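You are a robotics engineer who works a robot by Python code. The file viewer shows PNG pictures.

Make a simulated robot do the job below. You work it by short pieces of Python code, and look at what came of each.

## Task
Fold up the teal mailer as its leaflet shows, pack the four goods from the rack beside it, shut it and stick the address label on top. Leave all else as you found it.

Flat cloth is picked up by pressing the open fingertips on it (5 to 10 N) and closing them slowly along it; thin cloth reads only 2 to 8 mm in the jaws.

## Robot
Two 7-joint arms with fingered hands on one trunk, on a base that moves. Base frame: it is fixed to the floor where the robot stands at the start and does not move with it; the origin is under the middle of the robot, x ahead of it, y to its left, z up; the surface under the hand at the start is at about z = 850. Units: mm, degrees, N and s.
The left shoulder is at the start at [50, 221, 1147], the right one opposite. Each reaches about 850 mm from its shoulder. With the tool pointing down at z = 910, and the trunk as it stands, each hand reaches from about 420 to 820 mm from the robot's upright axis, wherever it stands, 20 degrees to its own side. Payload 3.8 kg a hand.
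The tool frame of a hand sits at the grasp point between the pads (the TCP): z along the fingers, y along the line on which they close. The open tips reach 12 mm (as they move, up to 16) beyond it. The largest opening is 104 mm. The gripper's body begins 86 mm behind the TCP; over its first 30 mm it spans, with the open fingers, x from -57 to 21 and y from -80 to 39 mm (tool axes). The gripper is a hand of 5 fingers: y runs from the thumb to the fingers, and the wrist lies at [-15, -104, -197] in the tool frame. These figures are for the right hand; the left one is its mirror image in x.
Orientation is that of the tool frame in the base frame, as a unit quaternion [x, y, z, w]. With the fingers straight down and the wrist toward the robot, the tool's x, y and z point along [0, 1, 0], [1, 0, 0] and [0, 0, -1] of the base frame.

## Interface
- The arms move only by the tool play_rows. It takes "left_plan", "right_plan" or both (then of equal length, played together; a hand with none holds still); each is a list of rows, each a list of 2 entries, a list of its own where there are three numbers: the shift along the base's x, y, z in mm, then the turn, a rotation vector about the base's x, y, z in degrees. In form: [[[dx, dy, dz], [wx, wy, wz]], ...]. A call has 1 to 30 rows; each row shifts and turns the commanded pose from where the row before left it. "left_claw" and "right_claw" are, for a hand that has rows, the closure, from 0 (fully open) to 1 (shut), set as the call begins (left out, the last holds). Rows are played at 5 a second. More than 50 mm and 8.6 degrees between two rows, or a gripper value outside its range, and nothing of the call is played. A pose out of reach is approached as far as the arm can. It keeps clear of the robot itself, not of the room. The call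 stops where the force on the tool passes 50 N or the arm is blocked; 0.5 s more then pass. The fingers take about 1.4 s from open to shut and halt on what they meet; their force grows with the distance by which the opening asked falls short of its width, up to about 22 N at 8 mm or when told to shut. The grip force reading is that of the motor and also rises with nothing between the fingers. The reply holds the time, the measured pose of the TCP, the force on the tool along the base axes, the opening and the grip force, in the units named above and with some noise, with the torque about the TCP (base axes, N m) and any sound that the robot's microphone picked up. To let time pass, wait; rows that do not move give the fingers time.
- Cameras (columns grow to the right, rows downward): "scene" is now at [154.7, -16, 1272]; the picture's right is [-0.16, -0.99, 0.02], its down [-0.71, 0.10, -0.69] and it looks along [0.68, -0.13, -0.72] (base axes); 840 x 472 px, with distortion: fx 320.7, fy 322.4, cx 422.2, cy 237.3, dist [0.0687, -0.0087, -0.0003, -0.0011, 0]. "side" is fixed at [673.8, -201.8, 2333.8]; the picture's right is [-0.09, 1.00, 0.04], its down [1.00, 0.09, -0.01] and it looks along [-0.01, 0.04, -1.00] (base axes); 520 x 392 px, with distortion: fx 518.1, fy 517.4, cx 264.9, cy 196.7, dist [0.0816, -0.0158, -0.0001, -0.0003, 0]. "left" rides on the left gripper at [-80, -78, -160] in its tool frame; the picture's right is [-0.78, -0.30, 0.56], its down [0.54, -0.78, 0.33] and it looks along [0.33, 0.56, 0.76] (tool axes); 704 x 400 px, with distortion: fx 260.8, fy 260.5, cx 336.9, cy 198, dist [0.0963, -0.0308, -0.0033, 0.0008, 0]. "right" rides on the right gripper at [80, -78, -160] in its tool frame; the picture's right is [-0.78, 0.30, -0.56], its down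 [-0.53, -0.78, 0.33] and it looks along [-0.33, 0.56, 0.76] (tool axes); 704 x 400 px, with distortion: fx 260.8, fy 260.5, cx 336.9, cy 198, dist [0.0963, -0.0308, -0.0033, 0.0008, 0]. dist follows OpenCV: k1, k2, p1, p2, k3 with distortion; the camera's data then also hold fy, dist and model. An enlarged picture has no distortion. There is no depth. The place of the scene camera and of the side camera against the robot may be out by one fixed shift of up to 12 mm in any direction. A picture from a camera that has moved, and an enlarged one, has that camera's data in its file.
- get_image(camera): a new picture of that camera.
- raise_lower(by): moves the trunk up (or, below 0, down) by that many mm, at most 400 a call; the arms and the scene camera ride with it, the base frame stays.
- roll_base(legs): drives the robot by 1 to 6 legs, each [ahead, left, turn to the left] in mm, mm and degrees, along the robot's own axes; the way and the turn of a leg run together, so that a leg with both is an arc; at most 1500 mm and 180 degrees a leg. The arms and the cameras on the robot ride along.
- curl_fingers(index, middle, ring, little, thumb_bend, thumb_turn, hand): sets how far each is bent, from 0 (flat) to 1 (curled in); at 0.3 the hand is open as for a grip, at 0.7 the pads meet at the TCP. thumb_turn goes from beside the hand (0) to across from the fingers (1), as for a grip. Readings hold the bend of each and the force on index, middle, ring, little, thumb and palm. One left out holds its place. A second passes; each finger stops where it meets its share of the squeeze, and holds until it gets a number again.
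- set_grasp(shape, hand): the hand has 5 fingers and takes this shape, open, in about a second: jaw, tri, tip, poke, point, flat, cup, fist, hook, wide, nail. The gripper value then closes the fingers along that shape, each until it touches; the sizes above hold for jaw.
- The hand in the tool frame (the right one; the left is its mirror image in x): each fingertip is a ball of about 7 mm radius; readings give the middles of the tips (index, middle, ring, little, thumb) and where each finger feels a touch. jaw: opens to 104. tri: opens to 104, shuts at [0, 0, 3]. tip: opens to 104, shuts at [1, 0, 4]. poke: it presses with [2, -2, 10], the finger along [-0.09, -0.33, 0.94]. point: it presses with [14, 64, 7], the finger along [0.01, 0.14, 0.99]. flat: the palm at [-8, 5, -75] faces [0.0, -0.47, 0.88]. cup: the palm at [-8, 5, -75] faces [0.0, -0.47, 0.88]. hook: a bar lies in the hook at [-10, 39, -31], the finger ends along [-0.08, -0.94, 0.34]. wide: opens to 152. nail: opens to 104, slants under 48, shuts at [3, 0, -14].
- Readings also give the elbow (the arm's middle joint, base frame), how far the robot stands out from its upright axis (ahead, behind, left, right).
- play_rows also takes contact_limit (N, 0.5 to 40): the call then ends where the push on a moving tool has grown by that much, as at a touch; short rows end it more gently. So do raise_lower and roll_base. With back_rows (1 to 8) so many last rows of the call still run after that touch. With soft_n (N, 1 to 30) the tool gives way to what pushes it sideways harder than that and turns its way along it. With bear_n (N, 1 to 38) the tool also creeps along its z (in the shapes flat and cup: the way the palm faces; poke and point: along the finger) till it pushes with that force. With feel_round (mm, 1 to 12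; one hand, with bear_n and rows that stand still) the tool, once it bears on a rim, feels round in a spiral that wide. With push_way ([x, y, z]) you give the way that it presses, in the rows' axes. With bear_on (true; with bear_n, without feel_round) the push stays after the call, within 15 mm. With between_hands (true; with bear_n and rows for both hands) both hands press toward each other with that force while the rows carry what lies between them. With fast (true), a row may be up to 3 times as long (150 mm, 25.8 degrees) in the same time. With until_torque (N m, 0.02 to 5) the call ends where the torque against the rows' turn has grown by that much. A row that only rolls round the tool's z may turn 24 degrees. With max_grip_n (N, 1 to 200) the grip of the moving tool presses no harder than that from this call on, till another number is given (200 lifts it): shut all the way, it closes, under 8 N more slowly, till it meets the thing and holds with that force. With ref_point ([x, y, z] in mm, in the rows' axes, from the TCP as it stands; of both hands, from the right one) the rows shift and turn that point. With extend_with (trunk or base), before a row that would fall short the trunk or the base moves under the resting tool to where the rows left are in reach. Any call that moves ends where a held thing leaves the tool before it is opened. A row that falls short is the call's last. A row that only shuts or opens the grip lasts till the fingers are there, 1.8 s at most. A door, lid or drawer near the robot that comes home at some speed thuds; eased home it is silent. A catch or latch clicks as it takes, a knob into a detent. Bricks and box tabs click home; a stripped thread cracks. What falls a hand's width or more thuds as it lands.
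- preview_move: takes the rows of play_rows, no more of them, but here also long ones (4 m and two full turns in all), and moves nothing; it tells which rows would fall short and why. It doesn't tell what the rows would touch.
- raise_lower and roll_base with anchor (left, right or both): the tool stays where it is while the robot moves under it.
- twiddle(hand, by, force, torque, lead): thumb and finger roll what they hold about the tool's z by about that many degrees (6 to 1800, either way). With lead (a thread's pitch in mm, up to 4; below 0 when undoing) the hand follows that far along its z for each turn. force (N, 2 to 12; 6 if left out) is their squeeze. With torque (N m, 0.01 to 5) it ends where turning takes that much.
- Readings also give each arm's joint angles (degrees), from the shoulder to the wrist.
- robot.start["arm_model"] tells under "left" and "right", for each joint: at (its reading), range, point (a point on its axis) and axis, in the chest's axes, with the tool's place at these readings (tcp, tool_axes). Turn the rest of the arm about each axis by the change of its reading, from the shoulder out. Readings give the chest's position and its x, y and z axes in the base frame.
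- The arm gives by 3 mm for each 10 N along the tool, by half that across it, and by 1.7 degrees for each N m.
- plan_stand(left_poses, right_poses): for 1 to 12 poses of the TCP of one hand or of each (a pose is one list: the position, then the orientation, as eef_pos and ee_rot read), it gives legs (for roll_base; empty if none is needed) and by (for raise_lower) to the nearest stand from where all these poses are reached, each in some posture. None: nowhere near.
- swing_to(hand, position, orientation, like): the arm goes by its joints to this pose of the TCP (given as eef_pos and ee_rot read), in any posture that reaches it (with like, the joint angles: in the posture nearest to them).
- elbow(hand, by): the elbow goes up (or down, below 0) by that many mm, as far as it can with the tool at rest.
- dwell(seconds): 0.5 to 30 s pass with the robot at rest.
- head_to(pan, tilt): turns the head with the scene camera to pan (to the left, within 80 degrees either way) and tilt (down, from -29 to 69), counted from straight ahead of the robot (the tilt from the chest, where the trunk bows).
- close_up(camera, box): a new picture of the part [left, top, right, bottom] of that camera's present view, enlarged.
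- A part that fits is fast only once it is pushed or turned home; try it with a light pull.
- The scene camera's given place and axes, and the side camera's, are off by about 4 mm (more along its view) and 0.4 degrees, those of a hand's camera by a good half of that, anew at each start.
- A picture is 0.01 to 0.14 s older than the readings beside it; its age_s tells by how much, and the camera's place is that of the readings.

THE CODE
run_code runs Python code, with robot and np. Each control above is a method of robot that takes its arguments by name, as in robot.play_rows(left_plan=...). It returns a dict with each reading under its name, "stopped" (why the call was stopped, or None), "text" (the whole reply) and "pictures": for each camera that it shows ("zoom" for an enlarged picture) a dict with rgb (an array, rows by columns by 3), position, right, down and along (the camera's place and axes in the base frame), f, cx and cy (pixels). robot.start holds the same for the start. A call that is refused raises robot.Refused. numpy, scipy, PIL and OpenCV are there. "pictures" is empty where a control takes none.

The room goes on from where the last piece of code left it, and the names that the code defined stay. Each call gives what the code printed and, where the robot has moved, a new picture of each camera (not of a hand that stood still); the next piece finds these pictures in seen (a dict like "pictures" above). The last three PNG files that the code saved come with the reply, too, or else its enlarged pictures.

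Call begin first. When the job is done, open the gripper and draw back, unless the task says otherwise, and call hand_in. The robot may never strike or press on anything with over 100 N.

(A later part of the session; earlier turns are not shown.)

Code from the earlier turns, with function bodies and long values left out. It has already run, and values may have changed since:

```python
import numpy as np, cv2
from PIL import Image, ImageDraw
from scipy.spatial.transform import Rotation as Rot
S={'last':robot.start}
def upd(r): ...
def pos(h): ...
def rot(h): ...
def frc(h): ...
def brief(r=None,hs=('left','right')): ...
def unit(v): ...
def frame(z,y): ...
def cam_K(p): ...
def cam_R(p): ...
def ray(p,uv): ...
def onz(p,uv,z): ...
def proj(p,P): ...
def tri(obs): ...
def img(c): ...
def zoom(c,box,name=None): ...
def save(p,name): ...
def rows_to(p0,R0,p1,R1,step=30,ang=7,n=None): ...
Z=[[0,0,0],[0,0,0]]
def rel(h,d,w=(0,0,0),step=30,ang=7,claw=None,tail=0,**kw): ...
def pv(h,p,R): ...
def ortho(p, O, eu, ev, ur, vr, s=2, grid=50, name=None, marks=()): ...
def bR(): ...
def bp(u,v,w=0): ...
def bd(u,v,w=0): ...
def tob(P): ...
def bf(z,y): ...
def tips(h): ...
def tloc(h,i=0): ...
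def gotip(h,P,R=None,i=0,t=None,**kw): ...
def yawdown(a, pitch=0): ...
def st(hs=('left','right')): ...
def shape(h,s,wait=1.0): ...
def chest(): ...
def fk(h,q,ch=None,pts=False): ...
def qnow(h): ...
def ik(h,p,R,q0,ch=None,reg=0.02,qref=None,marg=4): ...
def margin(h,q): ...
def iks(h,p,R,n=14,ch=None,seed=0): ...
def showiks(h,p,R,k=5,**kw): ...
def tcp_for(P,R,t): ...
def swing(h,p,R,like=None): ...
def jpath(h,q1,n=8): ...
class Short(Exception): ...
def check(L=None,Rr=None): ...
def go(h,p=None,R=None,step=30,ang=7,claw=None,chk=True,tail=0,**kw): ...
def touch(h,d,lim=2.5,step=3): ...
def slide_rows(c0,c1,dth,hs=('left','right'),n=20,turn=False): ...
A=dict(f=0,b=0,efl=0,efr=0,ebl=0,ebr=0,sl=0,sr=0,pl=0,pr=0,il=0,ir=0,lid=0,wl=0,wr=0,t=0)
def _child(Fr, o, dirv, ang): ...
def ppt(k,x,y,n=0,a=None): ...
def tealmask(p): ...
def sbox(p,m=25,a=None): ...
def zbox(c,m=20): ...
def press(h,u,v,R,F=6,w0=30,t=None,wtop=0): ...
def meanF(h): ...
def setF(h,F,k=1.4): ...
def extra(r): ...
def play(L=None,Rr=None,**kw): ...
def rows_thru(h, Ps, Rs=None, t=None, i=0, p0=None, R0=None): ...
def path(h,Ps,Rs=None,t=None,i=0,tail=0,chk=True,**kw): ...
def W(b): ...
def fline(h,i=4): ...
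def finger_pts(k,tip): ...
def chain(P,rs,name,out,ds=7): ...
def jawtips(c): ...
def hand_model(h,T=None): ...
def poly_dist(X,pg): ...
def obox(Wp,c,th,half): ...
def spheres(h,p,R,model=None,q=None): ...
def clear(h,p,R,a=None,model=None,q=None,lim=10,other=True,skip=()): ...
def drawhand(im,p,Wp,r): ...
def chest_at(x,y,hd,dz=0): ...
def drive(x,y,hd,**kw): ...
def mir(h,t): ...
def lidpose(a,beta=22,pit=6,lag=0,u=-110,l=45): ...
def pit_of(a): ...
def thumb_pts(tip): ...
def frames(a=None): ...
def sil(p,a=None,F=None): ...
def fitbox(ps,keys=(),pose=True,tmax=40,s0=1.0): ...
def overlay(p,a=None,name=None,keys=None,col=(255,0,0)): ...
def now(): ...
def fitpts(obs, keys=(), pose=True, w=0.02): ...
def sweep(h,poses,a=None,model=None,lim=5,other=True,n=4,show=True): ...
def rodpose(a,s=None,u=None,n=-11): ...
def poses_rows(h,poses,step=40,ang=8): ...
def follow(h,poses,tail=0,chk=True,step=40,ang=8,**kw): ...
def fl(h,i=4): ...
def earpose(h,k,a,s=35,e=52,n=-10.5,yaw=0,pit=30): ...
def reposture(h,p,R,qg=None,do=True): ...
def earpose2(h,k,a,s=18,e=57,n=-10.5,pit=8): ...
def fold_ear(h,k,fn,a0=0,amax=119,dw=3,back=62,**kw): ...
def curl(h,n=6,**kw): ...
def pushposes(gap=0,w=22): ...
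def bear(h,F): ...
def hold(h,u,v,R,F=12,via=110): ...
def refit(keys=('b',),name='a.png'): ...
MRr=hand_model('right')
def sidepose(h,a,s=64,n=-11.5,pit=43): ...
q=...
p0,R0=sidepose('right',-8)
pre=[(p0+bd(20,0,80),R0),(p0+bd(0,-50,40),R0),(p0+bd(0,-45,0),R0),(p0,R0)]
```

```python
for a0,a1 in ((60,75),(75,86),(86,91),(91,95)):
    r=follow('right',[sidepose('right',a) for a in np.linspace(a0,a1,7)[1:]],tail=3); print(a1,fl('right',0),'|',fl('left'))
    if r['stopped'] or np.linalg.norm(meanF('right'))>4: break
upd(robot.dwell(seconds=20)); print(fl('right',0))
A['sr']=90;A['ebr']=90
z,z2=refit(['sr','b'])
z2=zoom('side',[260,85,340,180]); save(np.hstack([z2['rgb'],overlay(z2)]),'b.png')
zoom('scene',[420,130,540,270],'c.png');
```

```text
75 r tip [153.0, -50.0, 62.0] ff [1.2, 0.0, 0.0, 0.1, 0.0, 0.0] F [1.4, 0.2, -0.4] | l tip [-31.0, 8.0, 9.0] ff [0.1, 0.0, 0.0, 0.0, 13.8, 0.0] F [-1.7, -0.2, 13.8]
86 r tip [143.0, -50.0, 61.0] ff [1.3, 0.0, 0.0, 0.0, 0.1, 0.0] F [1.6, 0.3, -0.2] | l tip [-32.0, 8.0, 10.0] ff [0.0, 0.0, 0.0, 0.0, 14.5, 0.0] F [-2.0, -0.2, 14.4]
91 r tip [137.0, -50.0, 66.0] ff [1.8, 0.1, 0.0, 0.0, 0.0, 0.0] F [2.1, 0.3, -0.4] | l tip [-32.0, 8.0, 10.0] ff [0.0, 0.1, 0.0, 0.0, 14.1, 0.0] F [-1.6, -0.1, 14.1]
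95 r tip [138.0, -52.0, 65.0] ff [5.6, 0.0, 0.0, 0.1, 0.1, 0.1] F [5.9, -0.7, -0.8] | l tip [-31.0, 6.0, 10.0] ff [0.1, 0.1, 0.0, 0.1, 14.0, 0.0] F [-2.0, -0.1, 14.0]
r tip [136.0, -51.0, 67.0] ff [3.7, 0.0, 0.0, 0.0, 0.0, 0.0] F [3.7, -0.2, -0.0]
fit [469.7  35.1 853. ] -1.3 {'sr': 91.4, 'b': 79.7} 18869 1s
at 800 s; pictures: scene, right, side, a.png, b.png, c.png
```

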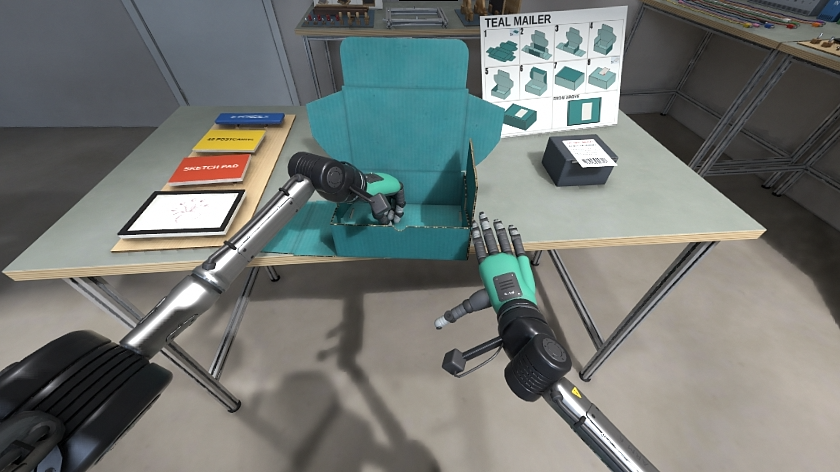

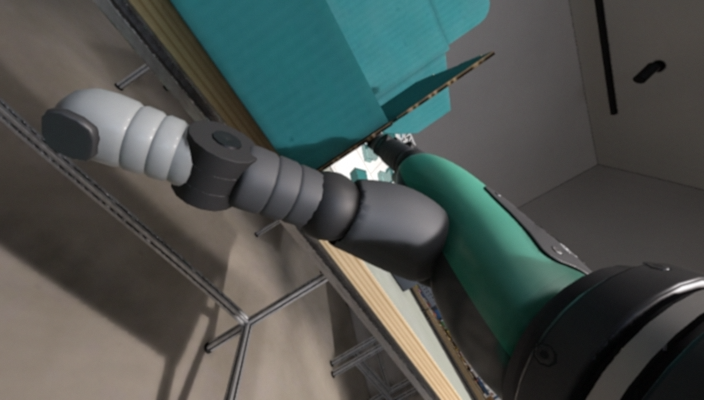

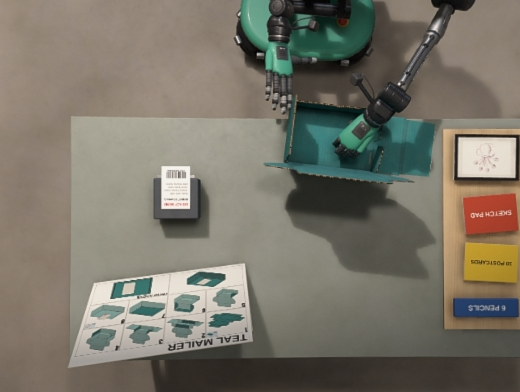

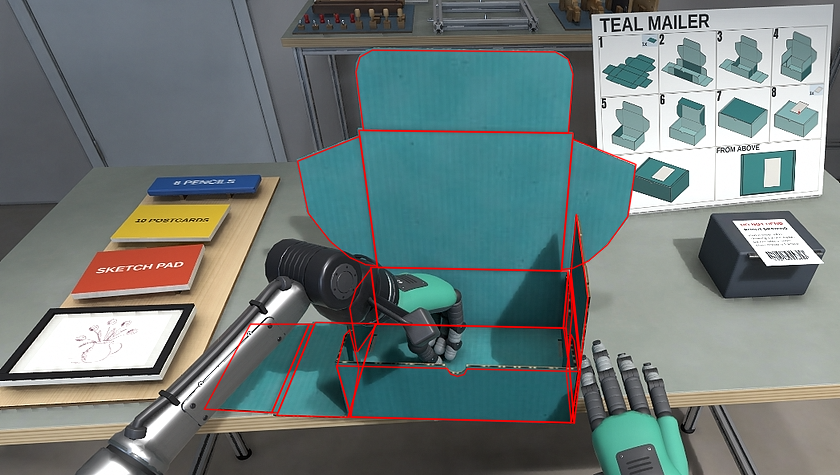

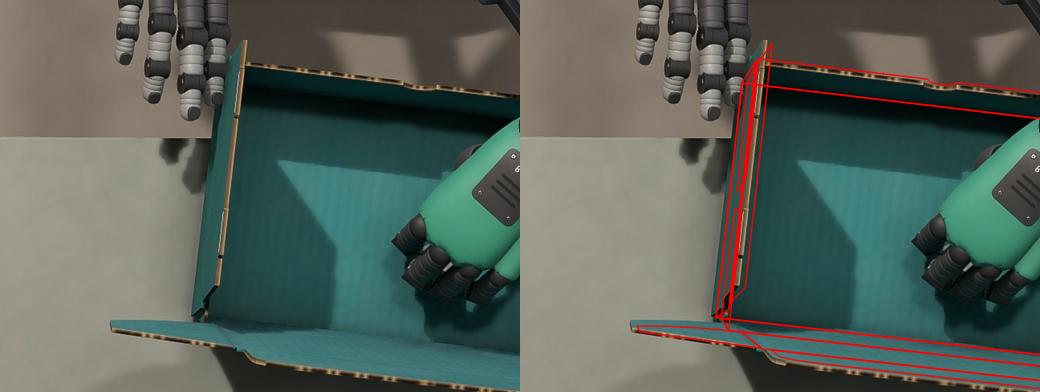

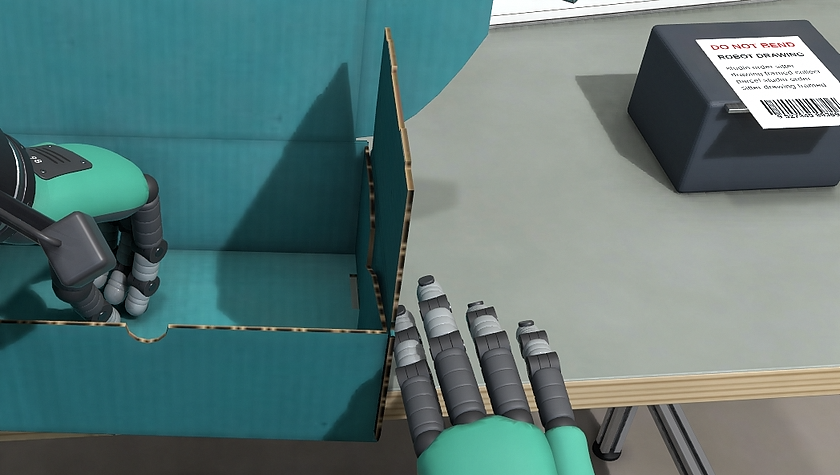

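```python
follow('right',[sidepose('right',a) for a in np.linspace(90,52,12)],tail=2); print(fl('right',0))
rel('right',bd(40,-40,20),step=15)
A['sr']=68
z,z2=refit(['sr','b'])
Rr=yawdown(20,12)
go('right',tcp_for(bp(290,-170,170),Rr,[0,0,0]),Rr)
upd(robot.set_grasp(hand='right',shape='jaw')); play(None,[Z]*10,right_claw=0.95); upd(robot.dwell(seconds=3)); print(S['last']['right_fingertips'])
rel('left',[0,0,14],step=7)
Rl=yawdown(-30,8); TTl=tloc('left',4)
ps=[(tcp_for(bp(-62,-5,24),Rl,TTl),Rl)]
sweep('left',ps,lim=6); sweep('left',ps+[(tcp_for(bp(-62,-50,24),Rl,TTl),Rl)],lim=6)
```

```text
r tip [168.0, -51.0, 46.0] ff [0.1, 0.0, 0.0, 0.0, 0.1, 0.0] F [-0.1, -0.3, -0.0]
fit [469.8  35.9 853. ] -1.3 {'sr': 67.9, 'b': 79.4} 14795 1s
[[5.6, 10.4, 3.6], [-11.3, 10.0, 3.6], [-27.8, 10.0, 0.6], [-42.4, 11.5, -11.7], [0.5, -11.1, 2.4]]
 leg 0 ikerr 0.0 q [47, 23, -36, 82, 42, -61, -2] []
 leg 0 ikerr 0.0 q [47, 23, -36, 82, 42, -61, -2] []
 leg 1 ikerr 0.0 q [41, 28, -35, 95, 40, -63, 3] [(-1.1, 'thumb', 'f')]
at 814 s; pictures: scene, right, left, side, a.png
```

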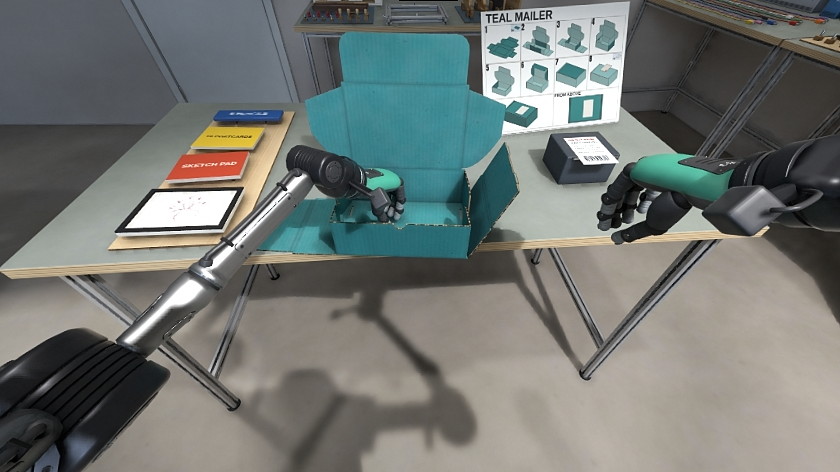

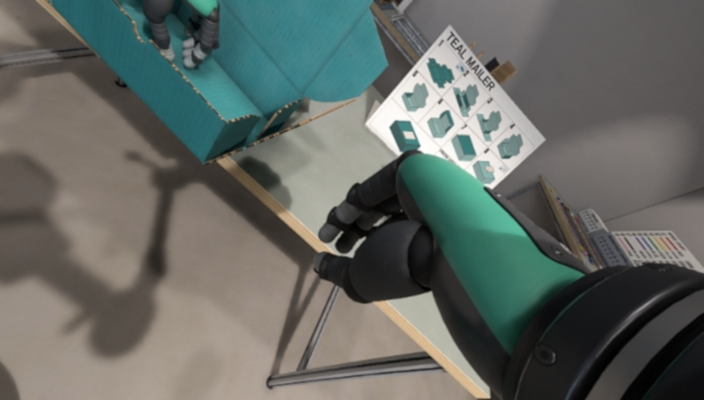

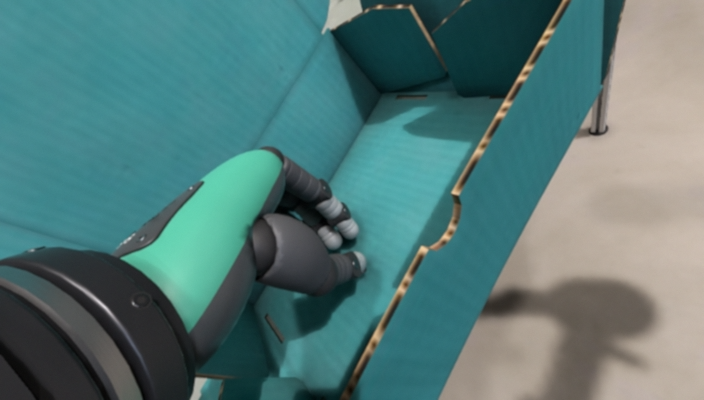

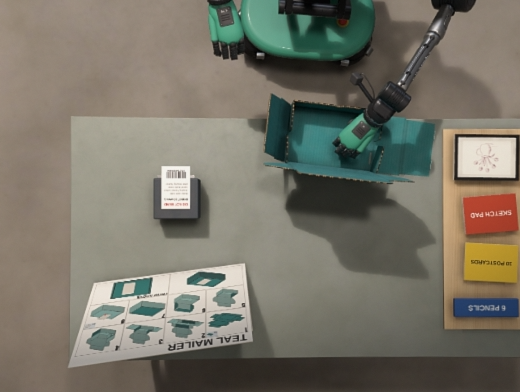

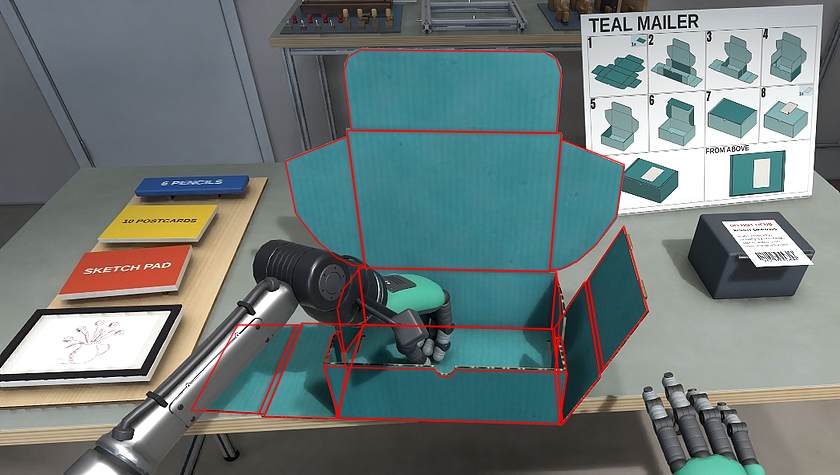

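```python
follow('left',[(tcp_for(bp(-70,-20,24),Rl,TTl),Rl)],step=10)
hold('right',68,10,yawdown(18,10),2.5)
sweep('left',[(tcp_for(bp(-70,-47,24),Rl,TTl),Rl)],lim=10)
follow('left',[(tcp_for(bp(-70,-47,24),Rl,TTl),Rl)],step=6)
follow('left',[(tcp_for(bp(-70,-72,24),Rl,TTl),Rl)],step=2,tail=2); print(fl('left'),'|',fl('right'))
follow('left',[(tcp_for(bp(-70,-48,26),Rl,TTl),Rl)],step=6)
z,z2=refit(['sr','b'])
```

```text
leg 0 ikerr 0.0 q [-14, 83, 22, 137, 63, -54, 33] []
 leg 1 ikerr 56.6 q [-62, 143, 55, 100, 49, -29, 79] [(-7.0, 'middle', 'ir'), (0.5, 'thumb', 'ir'), (1.2, 'ring', 'ir')]
 leg 2 ikerr 94.5 q [-62, 143, 44, 102, 28, -22, 100] []
stopped: stopped in row 4 (right hand): the force on the tool passed its limit at 53 N (the readings are
stopped: stopped in row 2 (right hand): the force on the tool changed by as much as was asked; the comma
r tip [78.0, 22.0, 111.0] ff [0.1, 0.9, 0.0, 0.0, 0.0, 0.1] F [1.8, -0.2, 0.8] touch: [-, -, -, -, [-3.2, -12.7, 12.2]] / right_mean force: [-0.2, -1.81, 0.76] / right_still pressing with: 2.5 / right_touch: [-, [-7.8, 32.0, -6.9], -, -, -] / stops so far: 1, the hardest at 53 N
 leg 0 ikerr 0.0 q [41, 28, -34, 94, 41, -63, 2] [(2.9, 'thumb', 'f')]
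l tip [-68.0, -70.0, 25.0] ff [0.0, 0.1, 0.0, 0.1, 2.3, 0.1] F [-0.1, 1.3, 2.5] | r tip [78.0, 21.0, 102.0] ff [0.0, 1.8, 0.0, 0.0, 0.0, 0.0] F [1.1, -0.9, 1.0]
fit [549.6  67.6 853. ] 29.3 {'sr': 82.3, 'b': 51.6} 22168 2s
at 830 s; hardest force stop 53 N; pictures: scene, right, left, side, a.png
```

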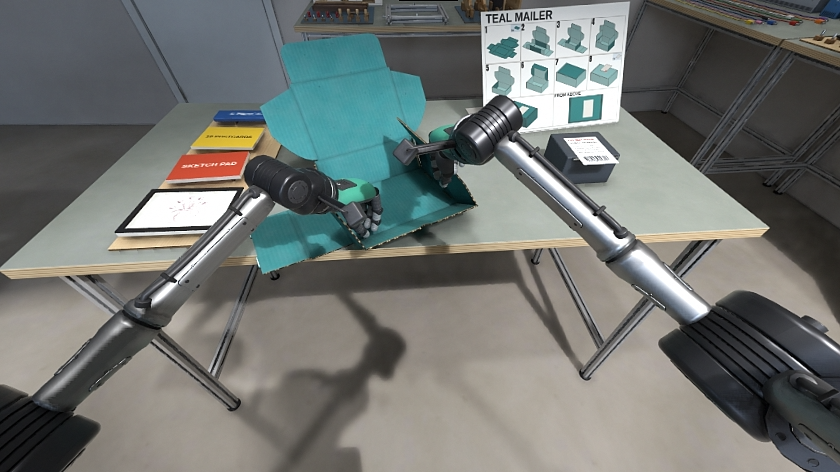

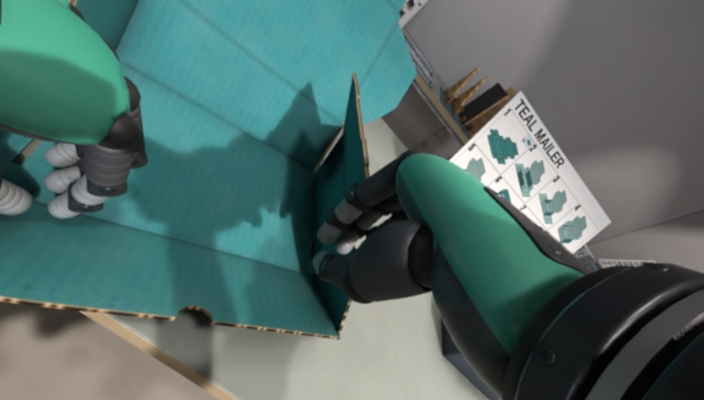

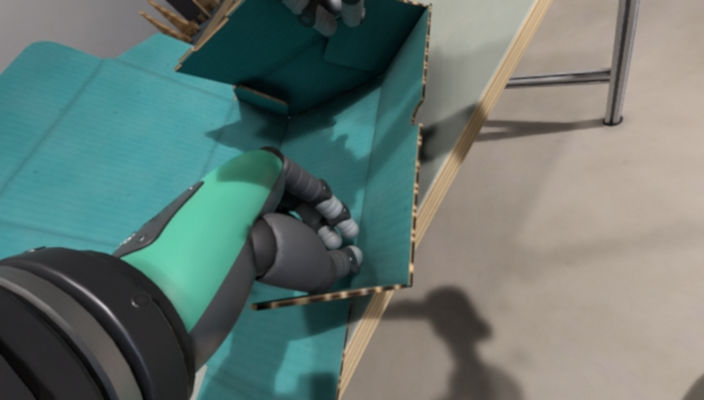

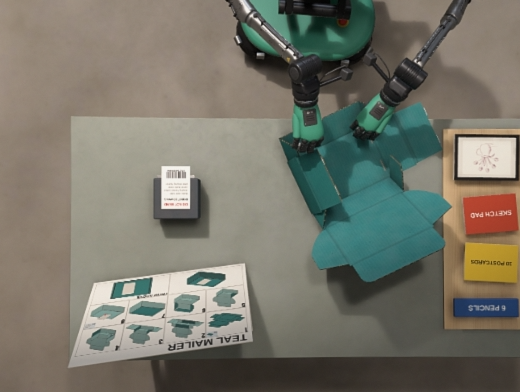

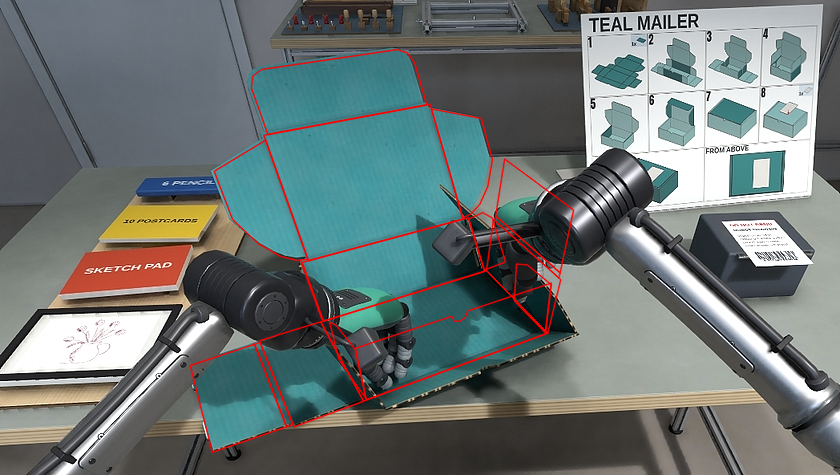

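```python
print(S['last']['text'][-700:]); st()
zoom('scene',[330,90,500,260],'a.png'); zoom('side',[265,90,460,290],'b.png'); zoom('left',[150,0,450,170],'c.png'); now()
```

```text
ght_finger forces: [0.0, 1.0, 0.1, 0.1, 0.0, 0.2]
right_fingertips: [[6.0, 9.2, 4.2], [-11.0, 9.8, 3.7], [-27.8, 10.0, 0.6], [-42.4, 11.5, -11.7], [0.5, -11.1, 2.4]]
right_touch: [-, [-6.0, 37.4, -15.6], -, -, -]
right_joint angles: [56.6, 17.8, -46.1, 86.2, 20.2, -67.9, 28.4]
right_elbow: [122.1, -293.5, 1024.9]
left joints allow a turn about the tool's z of: [100.0, -160.0]
trunk travel left (down, up): [-265.0, 192.0]
robot x, y, heading: [-153.0, -5.2, 0.4]
stands out: [696.0, 364.0, 422.0, 367.0]
chest position: [-152.7, -7.0, 1193.5]
chest axes: [[0.9951, 0.0117, -0.098], [-0.0117, 0.9999, 0.0001], [0.098, 0.001, 0.9952]]
head pan, tilt: [0.0, 40.0]
stops so far: 1, the hardest at 53 N
left idx [-73.6 -84.8  27.7] thumb [-92.9 -88.8  26.3] F(uvw) [ 0.7 -0.   0.6] ff [0.1, 0.0, 0.0, 0.1, 0.1, 0.1] w 3.6 elb [ 56. 340. 986.] q [40, 28, -34, 95, 41, -63, 2]
right idx [ 67.5 -84.5 102.9] thumb [  68.3 -105.4  100.3] F(uvw) [0.1 0.3 0.8] ff [0.0, 1.0, 0.1, 0.1, 0.0, 0.2] w 3.7 elb [ 122. -294. 1025.] q [57, 18, -46, 86, 20, -68, 28]
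  >> right_still pressing with: 2.5 / right_touch: [-, [-6.0, 37.4, -15.6], -, -, -] / stops so far: 1, the hardest at 53 N
04:21 sim 829.9
at 830 s; pictures: a.png, b.png, c.png
```

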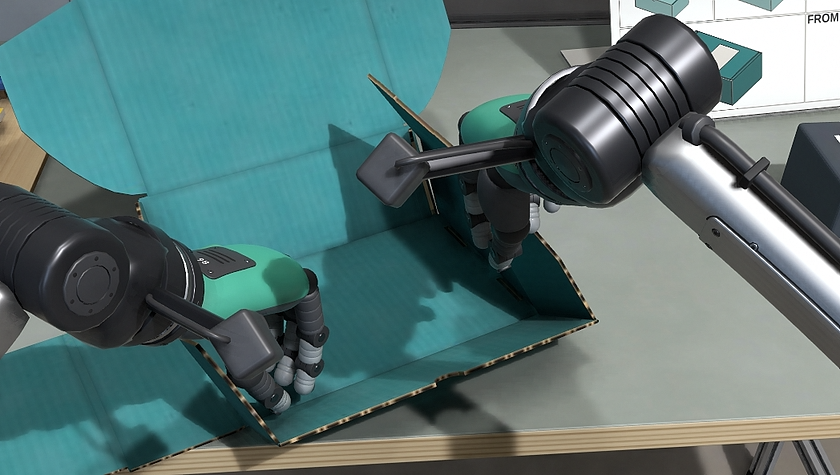

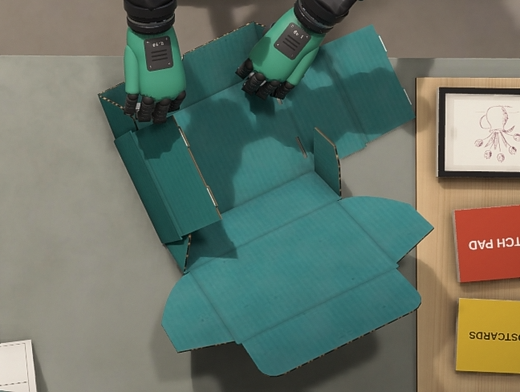

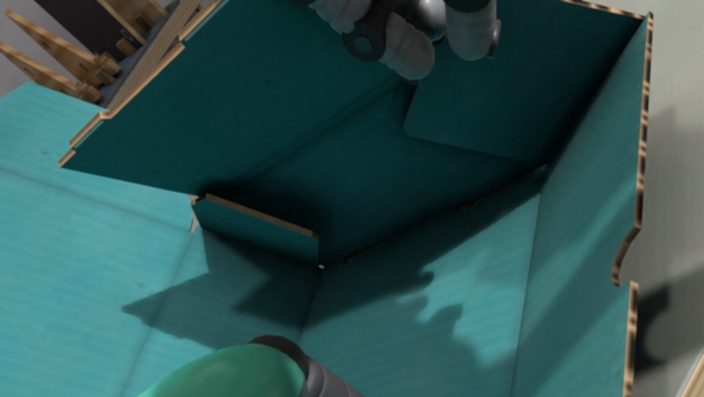

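```python
lib=r'''
class Hit(Exception): pass
def sweep(h,poses,a=None,model=None,lim=5,other=True,n=None,show=True,ok=(),hard=None):
    model=model or hand_model(h); q=qnow(h); p0,R0=pos(h),rot(h); bad=[]
    if other is True:
        o='left' if h=='right' else 'right'; other=spheres(o,pos(o),rot(o),None,qnow(o))
    for j,(p1,R1) in enumerate(poses):
        w=(R1*R0.inv()).as_rotvec(); out={}; em=0
        nn=n or int(max(2,np.ceil(np.linalg.norm(np.array(p1)-p0)/14),np.ceil(np.degrees(np.linalg.norm(w))/6)))
        for s in np.linspace(0,1,nn+1)[1:]:
            p=p0+(np.array(p1)-p0)*s; R=Rot.from_rotvec(w*s)*R0; q,e=ik(h,p,R,q); em=max(em,e)
            for d,k1,k2 in clear(h,p,R,a,model,q,lim,other): out[(k1,k2)]=min(d,out.get((k1,k2),99))
        lst=sorted((d,)+k for k,d in out.items())
        if show: print(' leg',j,'ikerr',round(em,1),'q',q.round().astype(int).tolist(),lst[:5])
        if hard is not None: bad+=[x for x in lst if x[0]<hard and x[2] not in ok and x[1:] not in ok]
        p0,R0=np.array(p1),R1
    if bad: raise Hit(str(bad[:6]))
def safe(h,poses,hard=4,step=20,ok=(),cl=8,show=False,**kw):
    sweep(h,poses,lim=max(hard,5),hard=hard,ok=ok,show=show)
    if cl: kw['contact_limit']=cl
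    r=follow(h,poses,step=step,**kw)
    if r['stopped']: raise Hit(r['stopped'])
    return r
def hold(h,u,v,R,F=12,via=110,top=None):
    TT=tloc(h,4); tp=tcp_for(bp(u,v,via),R,TT); low=tcp_for(bp(u,v,20),R,TT)
    up=pos(h).copy(); up[2]=max(up[2],tp[2])
    safe(h,(top or [(up,rot(h))])+[(tp,R),(low,R)],hard=2,step=10)
    r=rel(h,[0,0,-20],step=2,contact_limit=4)
    if not r['stopped']: raise Hit('NO TOUCH')
    if tob(tips(h)[4])[2]>14: raise Hit('touched too high')
    r=bear(h,F); print(fl(h))
'''
open('lib22.py','w').write(lib); exec(lib)
r=rel('right',bd(0,-14,6),step=3,contact_limit=5); print(fl('right'))
r=rel('right',bd(0,-15,80),step=5,contact_limit=5); print(fl('right'))
r=rel('left',bd(8,4,100),step=5,contact_limit=5); print(fl('left'))
```

```text
r tip [68.0, -121.0, 107.0] ff [0.0, 0.0, 0.1, 0.1, 0.0, 0.0] F [-0.2, 0.6, 0.4]
r tip [64.0, -136.0, 186.0] ff [0.0, 0.0, 0.0, 0.0, 0.0, 0.0] F [-0.4, 0.6, 0.7]
l tip [-87.0, -84.0, 127.0] ff [0.1, 0.0, 0.0, 0.1, 0.1, 0.1] F [0.7, -0.3, -0.2]
at 841 s; pictures: scene, right, left, side
```

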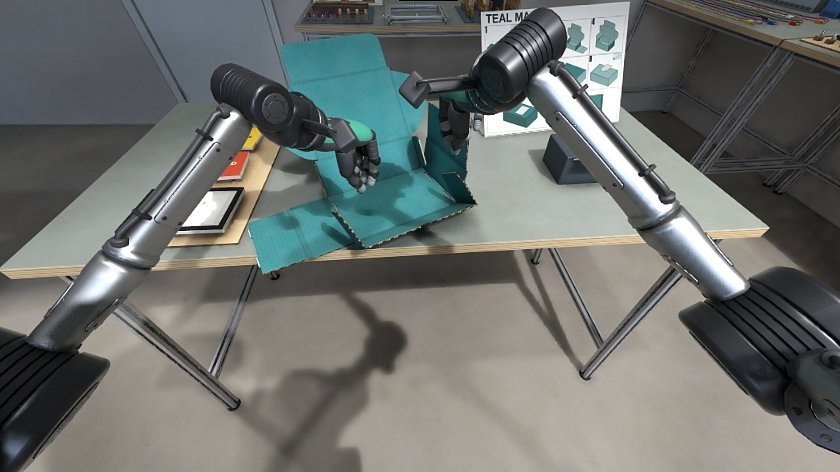

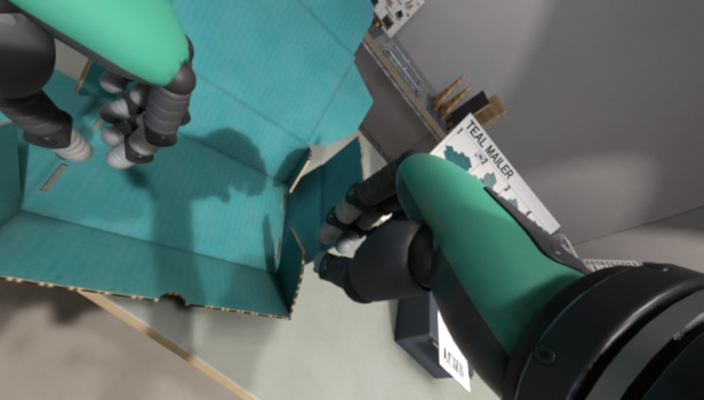

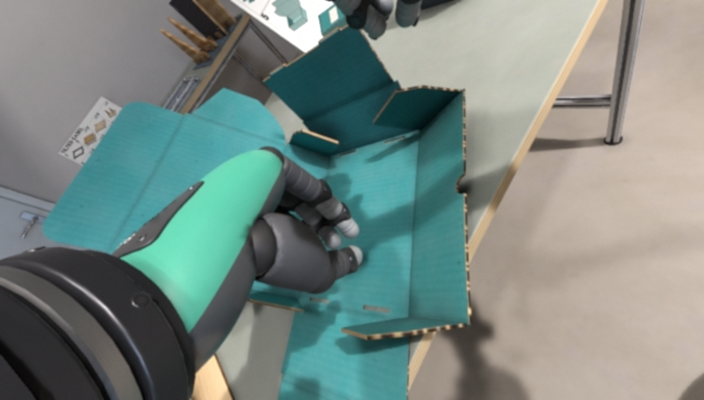

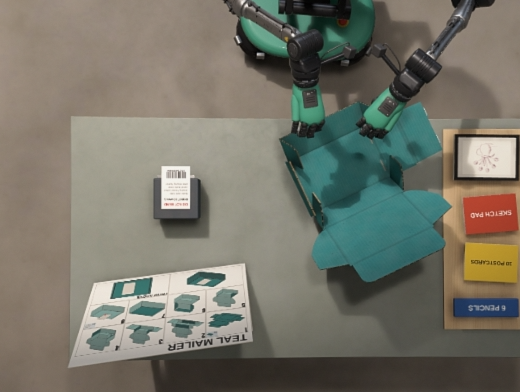

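```python
play([[[-22,16,8],[0,0,0]]]*6,[[[-22,-25,0],[0,0,0]]]*6)
z=zoom('scene',[240,30,490,285],'a.png'); z2=zoom('side',[265,90,460,290],'b.png'); zc=zoom('scene',[385,100,495,230],'c.png'); st()
```

```text
left idx [-216.4 -148.2  177.1] thumb [-235.4 -152.3  174.9] F(uvw) [-0.3  0.4  0.3] ff [0.0, 0.1, 0.0, 0.0, 0.0, 0.1] w 4.0 elb [ -14.  435. 1024.] q [30, 50, -9, 128, 61, -83, 9]
right idx [ 130.1 -304.3  188.6] thumb [ 131.  -325.3  186. ] F(uvw) [ 1.1 -0.4 -1.4] ff [0.0, 0.0, 0.1, 0.0, 0.0, 0.1] w 3.7 elb [   3. -454. 1045.] q [35, 53, -18, 132, 44, -81, 28]
  >> stops so far: 1, the hardest at 53 N
at 843 s; pictures: scene, right, left, side, a.png, b.png, c.png
```

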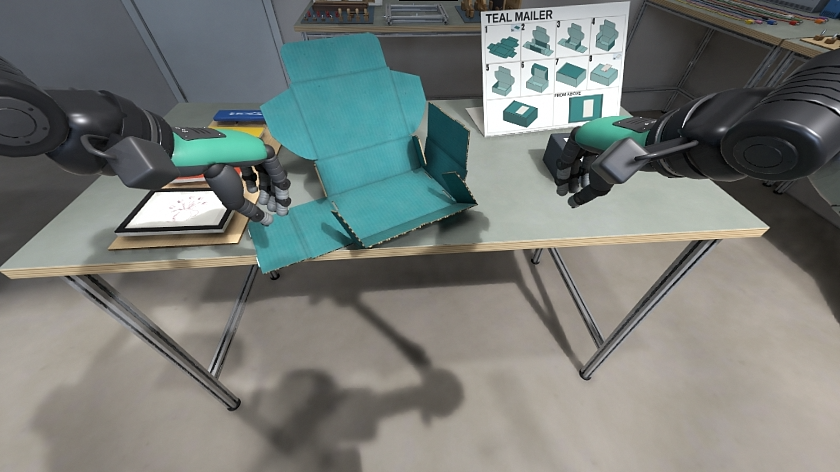

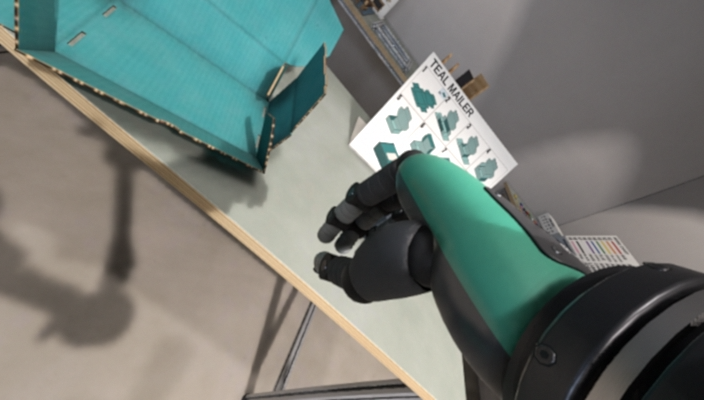

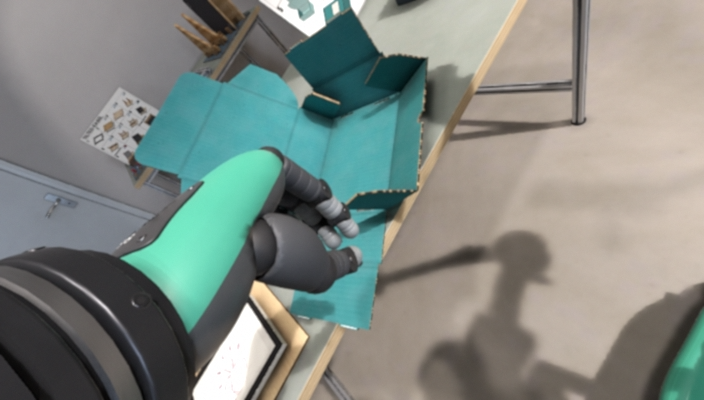

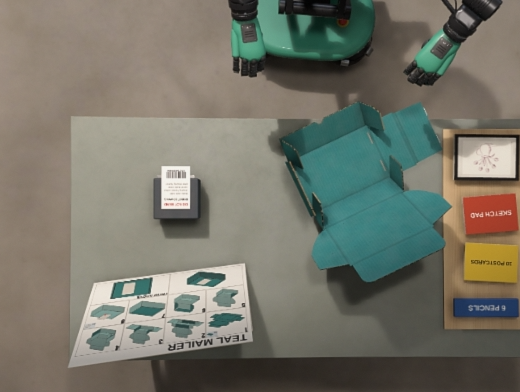

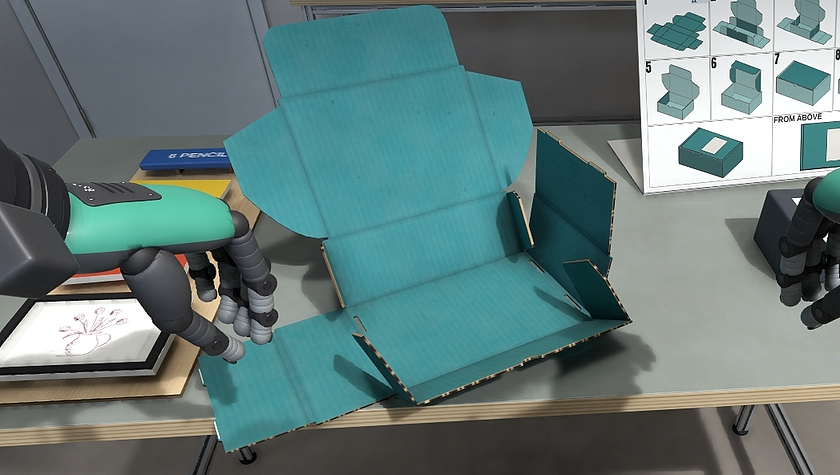

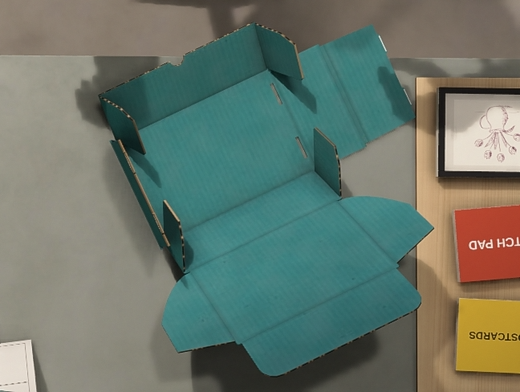

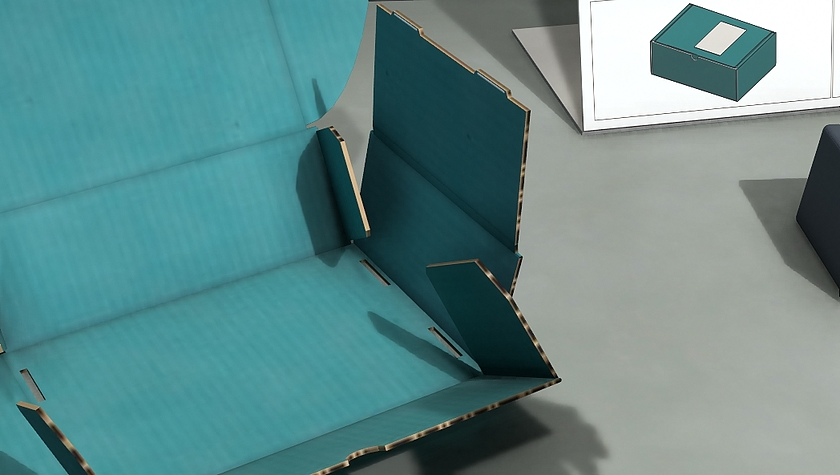

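```python
A.update(f=52,b=52,sr=75,pr=10,ir=10,efl=85,efr=92,ebl=83,ebr=92,lid=0)
obs=[(z,(415,402),'f',-122.5,80),(z,(629,321),'f',122.5,80),(z,(526,254),'b',122.5,0),(z,(346,309),'b',-122.5,0),(z,(325,240),'b',-122.5,80),(z,(505,192),'b',122.5,80),
(z,(279,96),'lid',-114,159),(z,(464,66),'lid',114,159),(z,(224,453),'il',-76,78),(z,(538,130),'ir',76,78),(z,(615,183),'ir',-76,78),(z,(612,257),'sr',-82.5,80.5),
(z,(565,263),'efr',3,75.5),(z,(588,261),'efr',62,76.5),(z,(530,248),'ebr',3,75.5),(z,(355,335),'efl',3,75.5),(z,(343,307),'ebl',3,75.5),
(z2,(100,96),'f',122.5,80),(z2,(256,25),'f',-122.5,80),(z2,(144,153),'efr',3,75.5),(z2,(302,78),'efl',3,75.5),(z2,(315,129),'ebl',3,75.5),(z2,(165,201),'ebr',3,75.5),(z2,(374,27),'il',-76,78),(z2,(414,118),'il',76,78),(z2,(166,245),'ir',76,78),(z2,(119,142),'ir',-76,78),(z2,(341,197),'b',-122.5,80),(z2,(185,273),'b',122.5,80)]
fitpts(obs,['f','b','sr','pr','ir','efl','efr','ebl','ebr','lid'],w=0.05)
overlay(z,name='a.png'); overlay(z2,name='b.png')
s0=robot.start['pictures']['side']['rgb']; s1=img('side')['rgb']
save(np.array(Image.fromarray(np.hstack([s0[110:350,420:],s1[110:350,420:],np.clip(np.abs(s0.astype(int)-s1)*3,0,255).astype(np.uint8)[110:350,420:]])).resize((600,480))),'c.png')
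```

```text
fit [555.7  68.7 853. ] 30.1 {'f': 33.2, 'b': 54.6, 'sr': 80.2, 'pr': -34.6, 'ir': 47.9, 'efl': 73.5, 'efr': 105.7, 'ebl': 80.0, 'ebr': 106.8, 'lid': -0.0} res mm [3.9 3.5 5.5 3.5 2.5 4.3 3.8 3.2 3.5 3.8 2.8 0.8 0.8 3.  3.4 2.  1.2 2.7
 3.2 4.7 4.9 1.8 4.  2.9 3.3 4.3 2.8 3.1 2.3]
at 843 s; pictures: a.png, b.png, c.png
```

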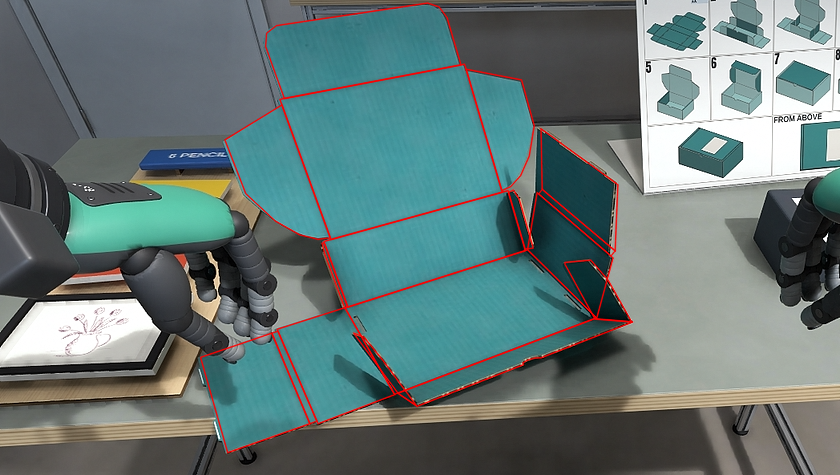

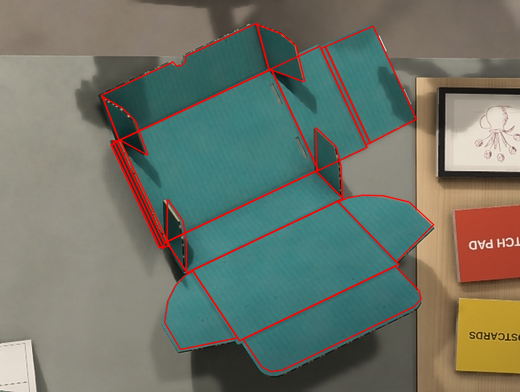

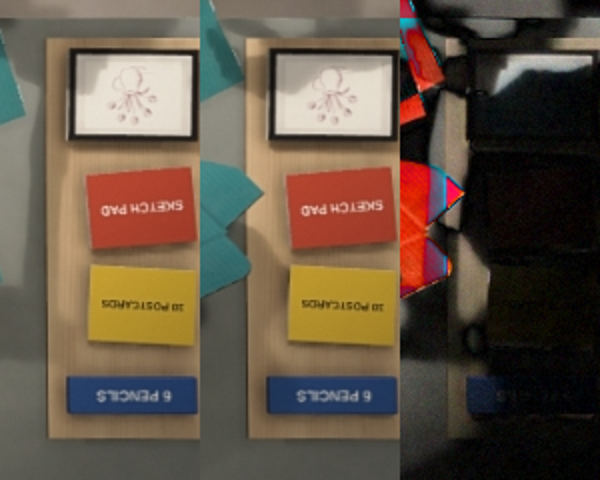

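```python
A.update(sr=72,pr=10,ir=10,efr=103,ebr=104)
upd(robot.set_grasp(hand='right',shape='point'))
drive(-90,-40,8); upd(robot.head_to(pan=0,tilt=38)); upd(robot.dwell(seconds=2))
z,z2=refit(['b']); st()
Rl=yawdown(-40,8); TTl=tloc('left',4)
sweep('left',[(tcp_for(bp(-50,0,190),Rl,TTl),Rl),(tcp_for(bp(-50,10,110),Rl,TTl),Rl),(tcp_for(bp(-50,10,20),Rl,TTl),Rl)],lim=12)
TPr=tloc('right',0); MP=hand_model('right')
def fpose(a,u=55,s=64,n=-10.5):
    R=yawdown(0,float(np.interp(a,[20,90],[52,35]))); return tcp_for(W(ppt('f',u,s,n,{'f':a})),R,TPr),R
oth=spheres('left',tcp_for(bp(-50,10,9),Rl,TTl),Rl)
q=qnow('right')
for a in (22,33,50,70,92):
    p,R=fpose(a); q,e=ik('right',p,R,q); print(a,q.round().astype(int).tolist(),round(e,1),clear('right',p,R,{'f':max(a,33)},MP,q,lim=10,other=oth))
```

```text
base [-90.1, -40.1, 8.6] None stops so far: 1, the hardest at 53 N
fit [556.4  69.8 853. ] 30.4 {'b': 54.2} 18875 1s
left idx [-228.9 -110.1  176.6] thumb [-247.3 -116.4  174.4] F(uvw) [-0.9 -0.   0.3] ff [0.0, 0.0, 0.0, 0.0, 0.1, 0.0] w 4.0 elb [ -10.  419. 1024.] q [30, 50, -9, 128, 61, -83, 9]
right idx [ 131.7 -173.8  204.9] thumb [ 121.2 -210.4  223.1] F(uvw) [ 0.2  0.6 -0.1] ff [0.0, 0.1, 0.1, 0.0, 0.0, 0.1] w 0.0 elb [ 126. -463. 1046.] q [35, 53, -18, 132, 44, -81, 28]
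  >> left_mean force: [0.2, -0.2, 0.01] / right_mean force: [-0.06, 0.01, 0.08] / stops so far: 1, the hardest at 53 N
 leg 0 ikerr 0.0 q [66, 16, -38, 84, 33, -81, 20] []
 leg 1 ikerr 0.0 q [58, 17, -40, 81, 30, -71, 19] []
 leg 2 ikerr 0.0 q [52, 17, -42, 76, 26, -60, 19] []
22 [-6, 23, -18, 104, 18, 4, 0] 0.0 [(-6.0, 'ring', 'table'), (-5.9, 'thumb', 'table'), (-5.4, 'middle', 'table'), (1.2, 'little', 'table'), (9.9, 'index', 'f')]
33 [-6, 23, -17, 108, 18, -3, 0] 0.0 [(-5.0, 'thumb', 'table'), (-2.9, 'index', 'f'), (4.9, 'middle', 'table'), (5.2, 'ring', 'table'), (9.2, 'little', 'table')]
50 [-5, 22, -16, 112, 18, -14, 1] 0.0 [(0.5, 'index', 'f')]
70 [0, 21, -16, 114, 17, -25, 2] 0.0 [(0.5, 'index', 'f')]
92 [7, 20, -17, 113, 17, -35, 3] 0.0 [(0.5, 'index', 'f')]
at 850 s; pictures: scene, right, left, side, a.png
```

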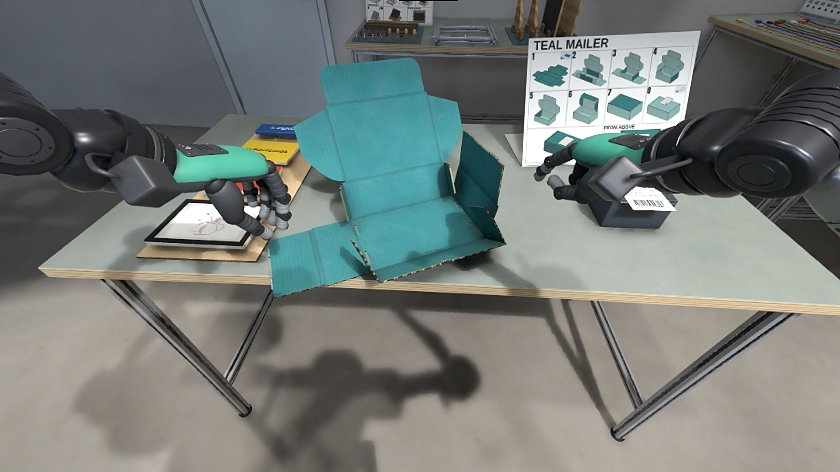

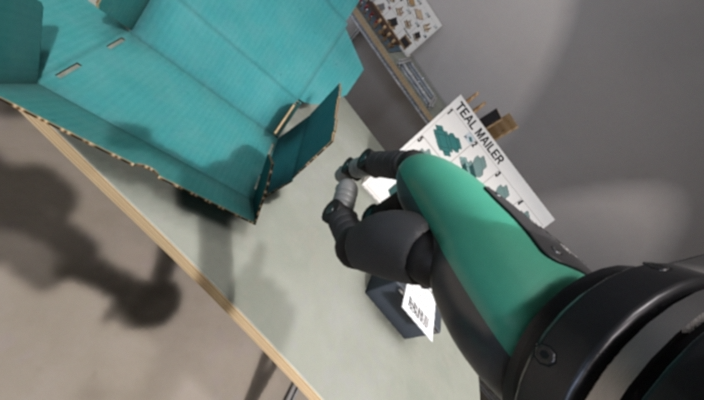

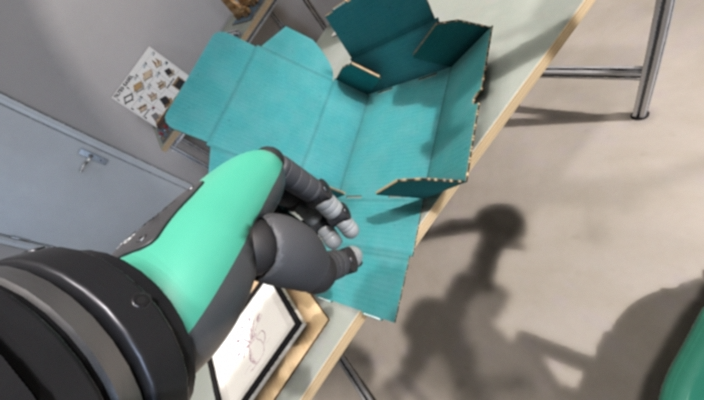

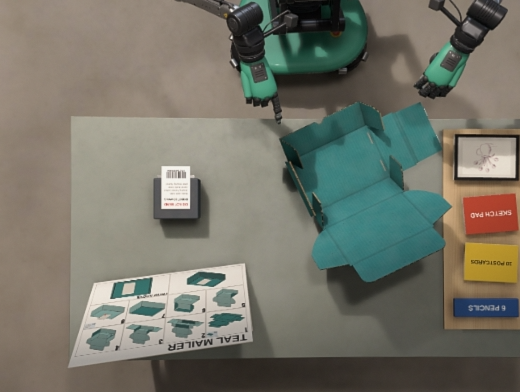

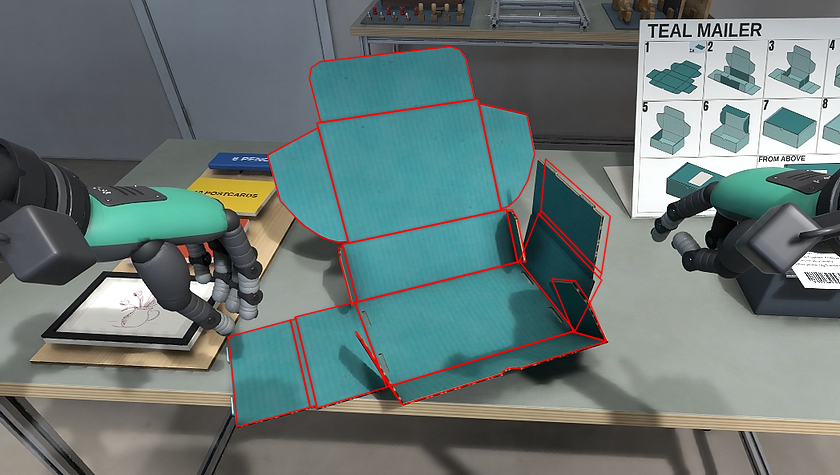

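```python
A.update(sr=77,pr=6,ir=10)
curl('right',n=8,index=0,middle=0,ring=0,little=0,thumb_bend=0,thumb_turn=0); upd(robot.dwell(seconds=3))
hold('left',-50,10,Rl,14,top=[(tcp_for(bp(-50,0,190),Rl,TTl),Rl)])
TM=tloc('right',1); MRr=hand_model('right'); print(S['last']['right_fingertips'])
def fpose(a,u=60,s=64,n=-10.5):
    R=yawdown(0,float(np.interp(a,[20,50,90],[30,30,22]))); return tcp_for(W(ppt('f',u,s,n,{'f':a})),R,TM),R
q=qnow('right')
for a in (22,33,50,70,92):
    p,R=fpose(a); q,e=ik('right',p,R,q); print(a,q.round().astype(int).tolist(),round(e,1),clear('right',p,R,{'f':max(a,33)},MRr,q,lim=10))
p0,R0=fpose(22); pre=[(p0+bd(10,-45,110),R0),(p0+bd(0,-40,0),R0),(p0,R0)]
sweep('right',pre,lim=10)
```

```text
right bend [0.0, 0.04, 0.02, 0.04, 0.0, 0.0] tips [[12.3, 99.5, -26.7], [-10.4, 100.9, -16.4], [-33.1, 96.2, -20.9], [-53.6, 73.0, -32.4], [107.2, -45.6, -89.4]]
stopped: stopped in row 8 (left hand): the force on the tool changed by as much as was asked; the comman
l tip [-51.0, 11.0, 11.0] ff [0.0, 0.1, 0.1, 0.0, 14.6, 0.0] F [-2.1, -1.6, 11.0]
[[12.3, 99.5, -26.7], [-10.4, 100.9, -16.4], [-33.1, 96.2, -20.9], [-53.8, 75.2, -35.9], [107.2, -45.6, -89.4]]
22 [-6, 32, -22, 117, 3, -27, 22] 0.0 [(9.1, 'index', 'f')]
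33 [-5, 32, -22, 119, 4, -29, 22] 0.0 [(-2.9, 'index', 'f'), (0.5, 'middle', 'f'), (2.6, 'ring', 'f')]
50 [-2, 32, -23, 120, 6, -32, 22] 0.0 [(0.1, 'index', 'f'), (0.5, 'middle', 'f'), (4.3, 'ring', 'f')]
70 [4, 33, -25, 120, 11, -42, 21] 0.0 [(0.5, 'middle', 'f'), (3.0, 'index', 'f'), (5.6, 'ring', 'f')]
92 [12, 31, -27, 118, 15, -50, 20] 0.0 [(0.5, 'middle', 'f'), (6.0, 'index', 'f'), (6.6, 'ring', 'f')]
 leg 0 ikerr 2.8 q [-11, 50, -14, 139, 8, -39, 35] []
 leg 1 ikerr 0.0 q [-14, 38, -21, 123, -4, -25, 33] []
 leg 2 ikerr 0.0 q [-4, 36, -26, 117, -2, -27, 31] [(9.3, 'index', 'f')]
at 893 s; pictures: scene, right, left, side
```

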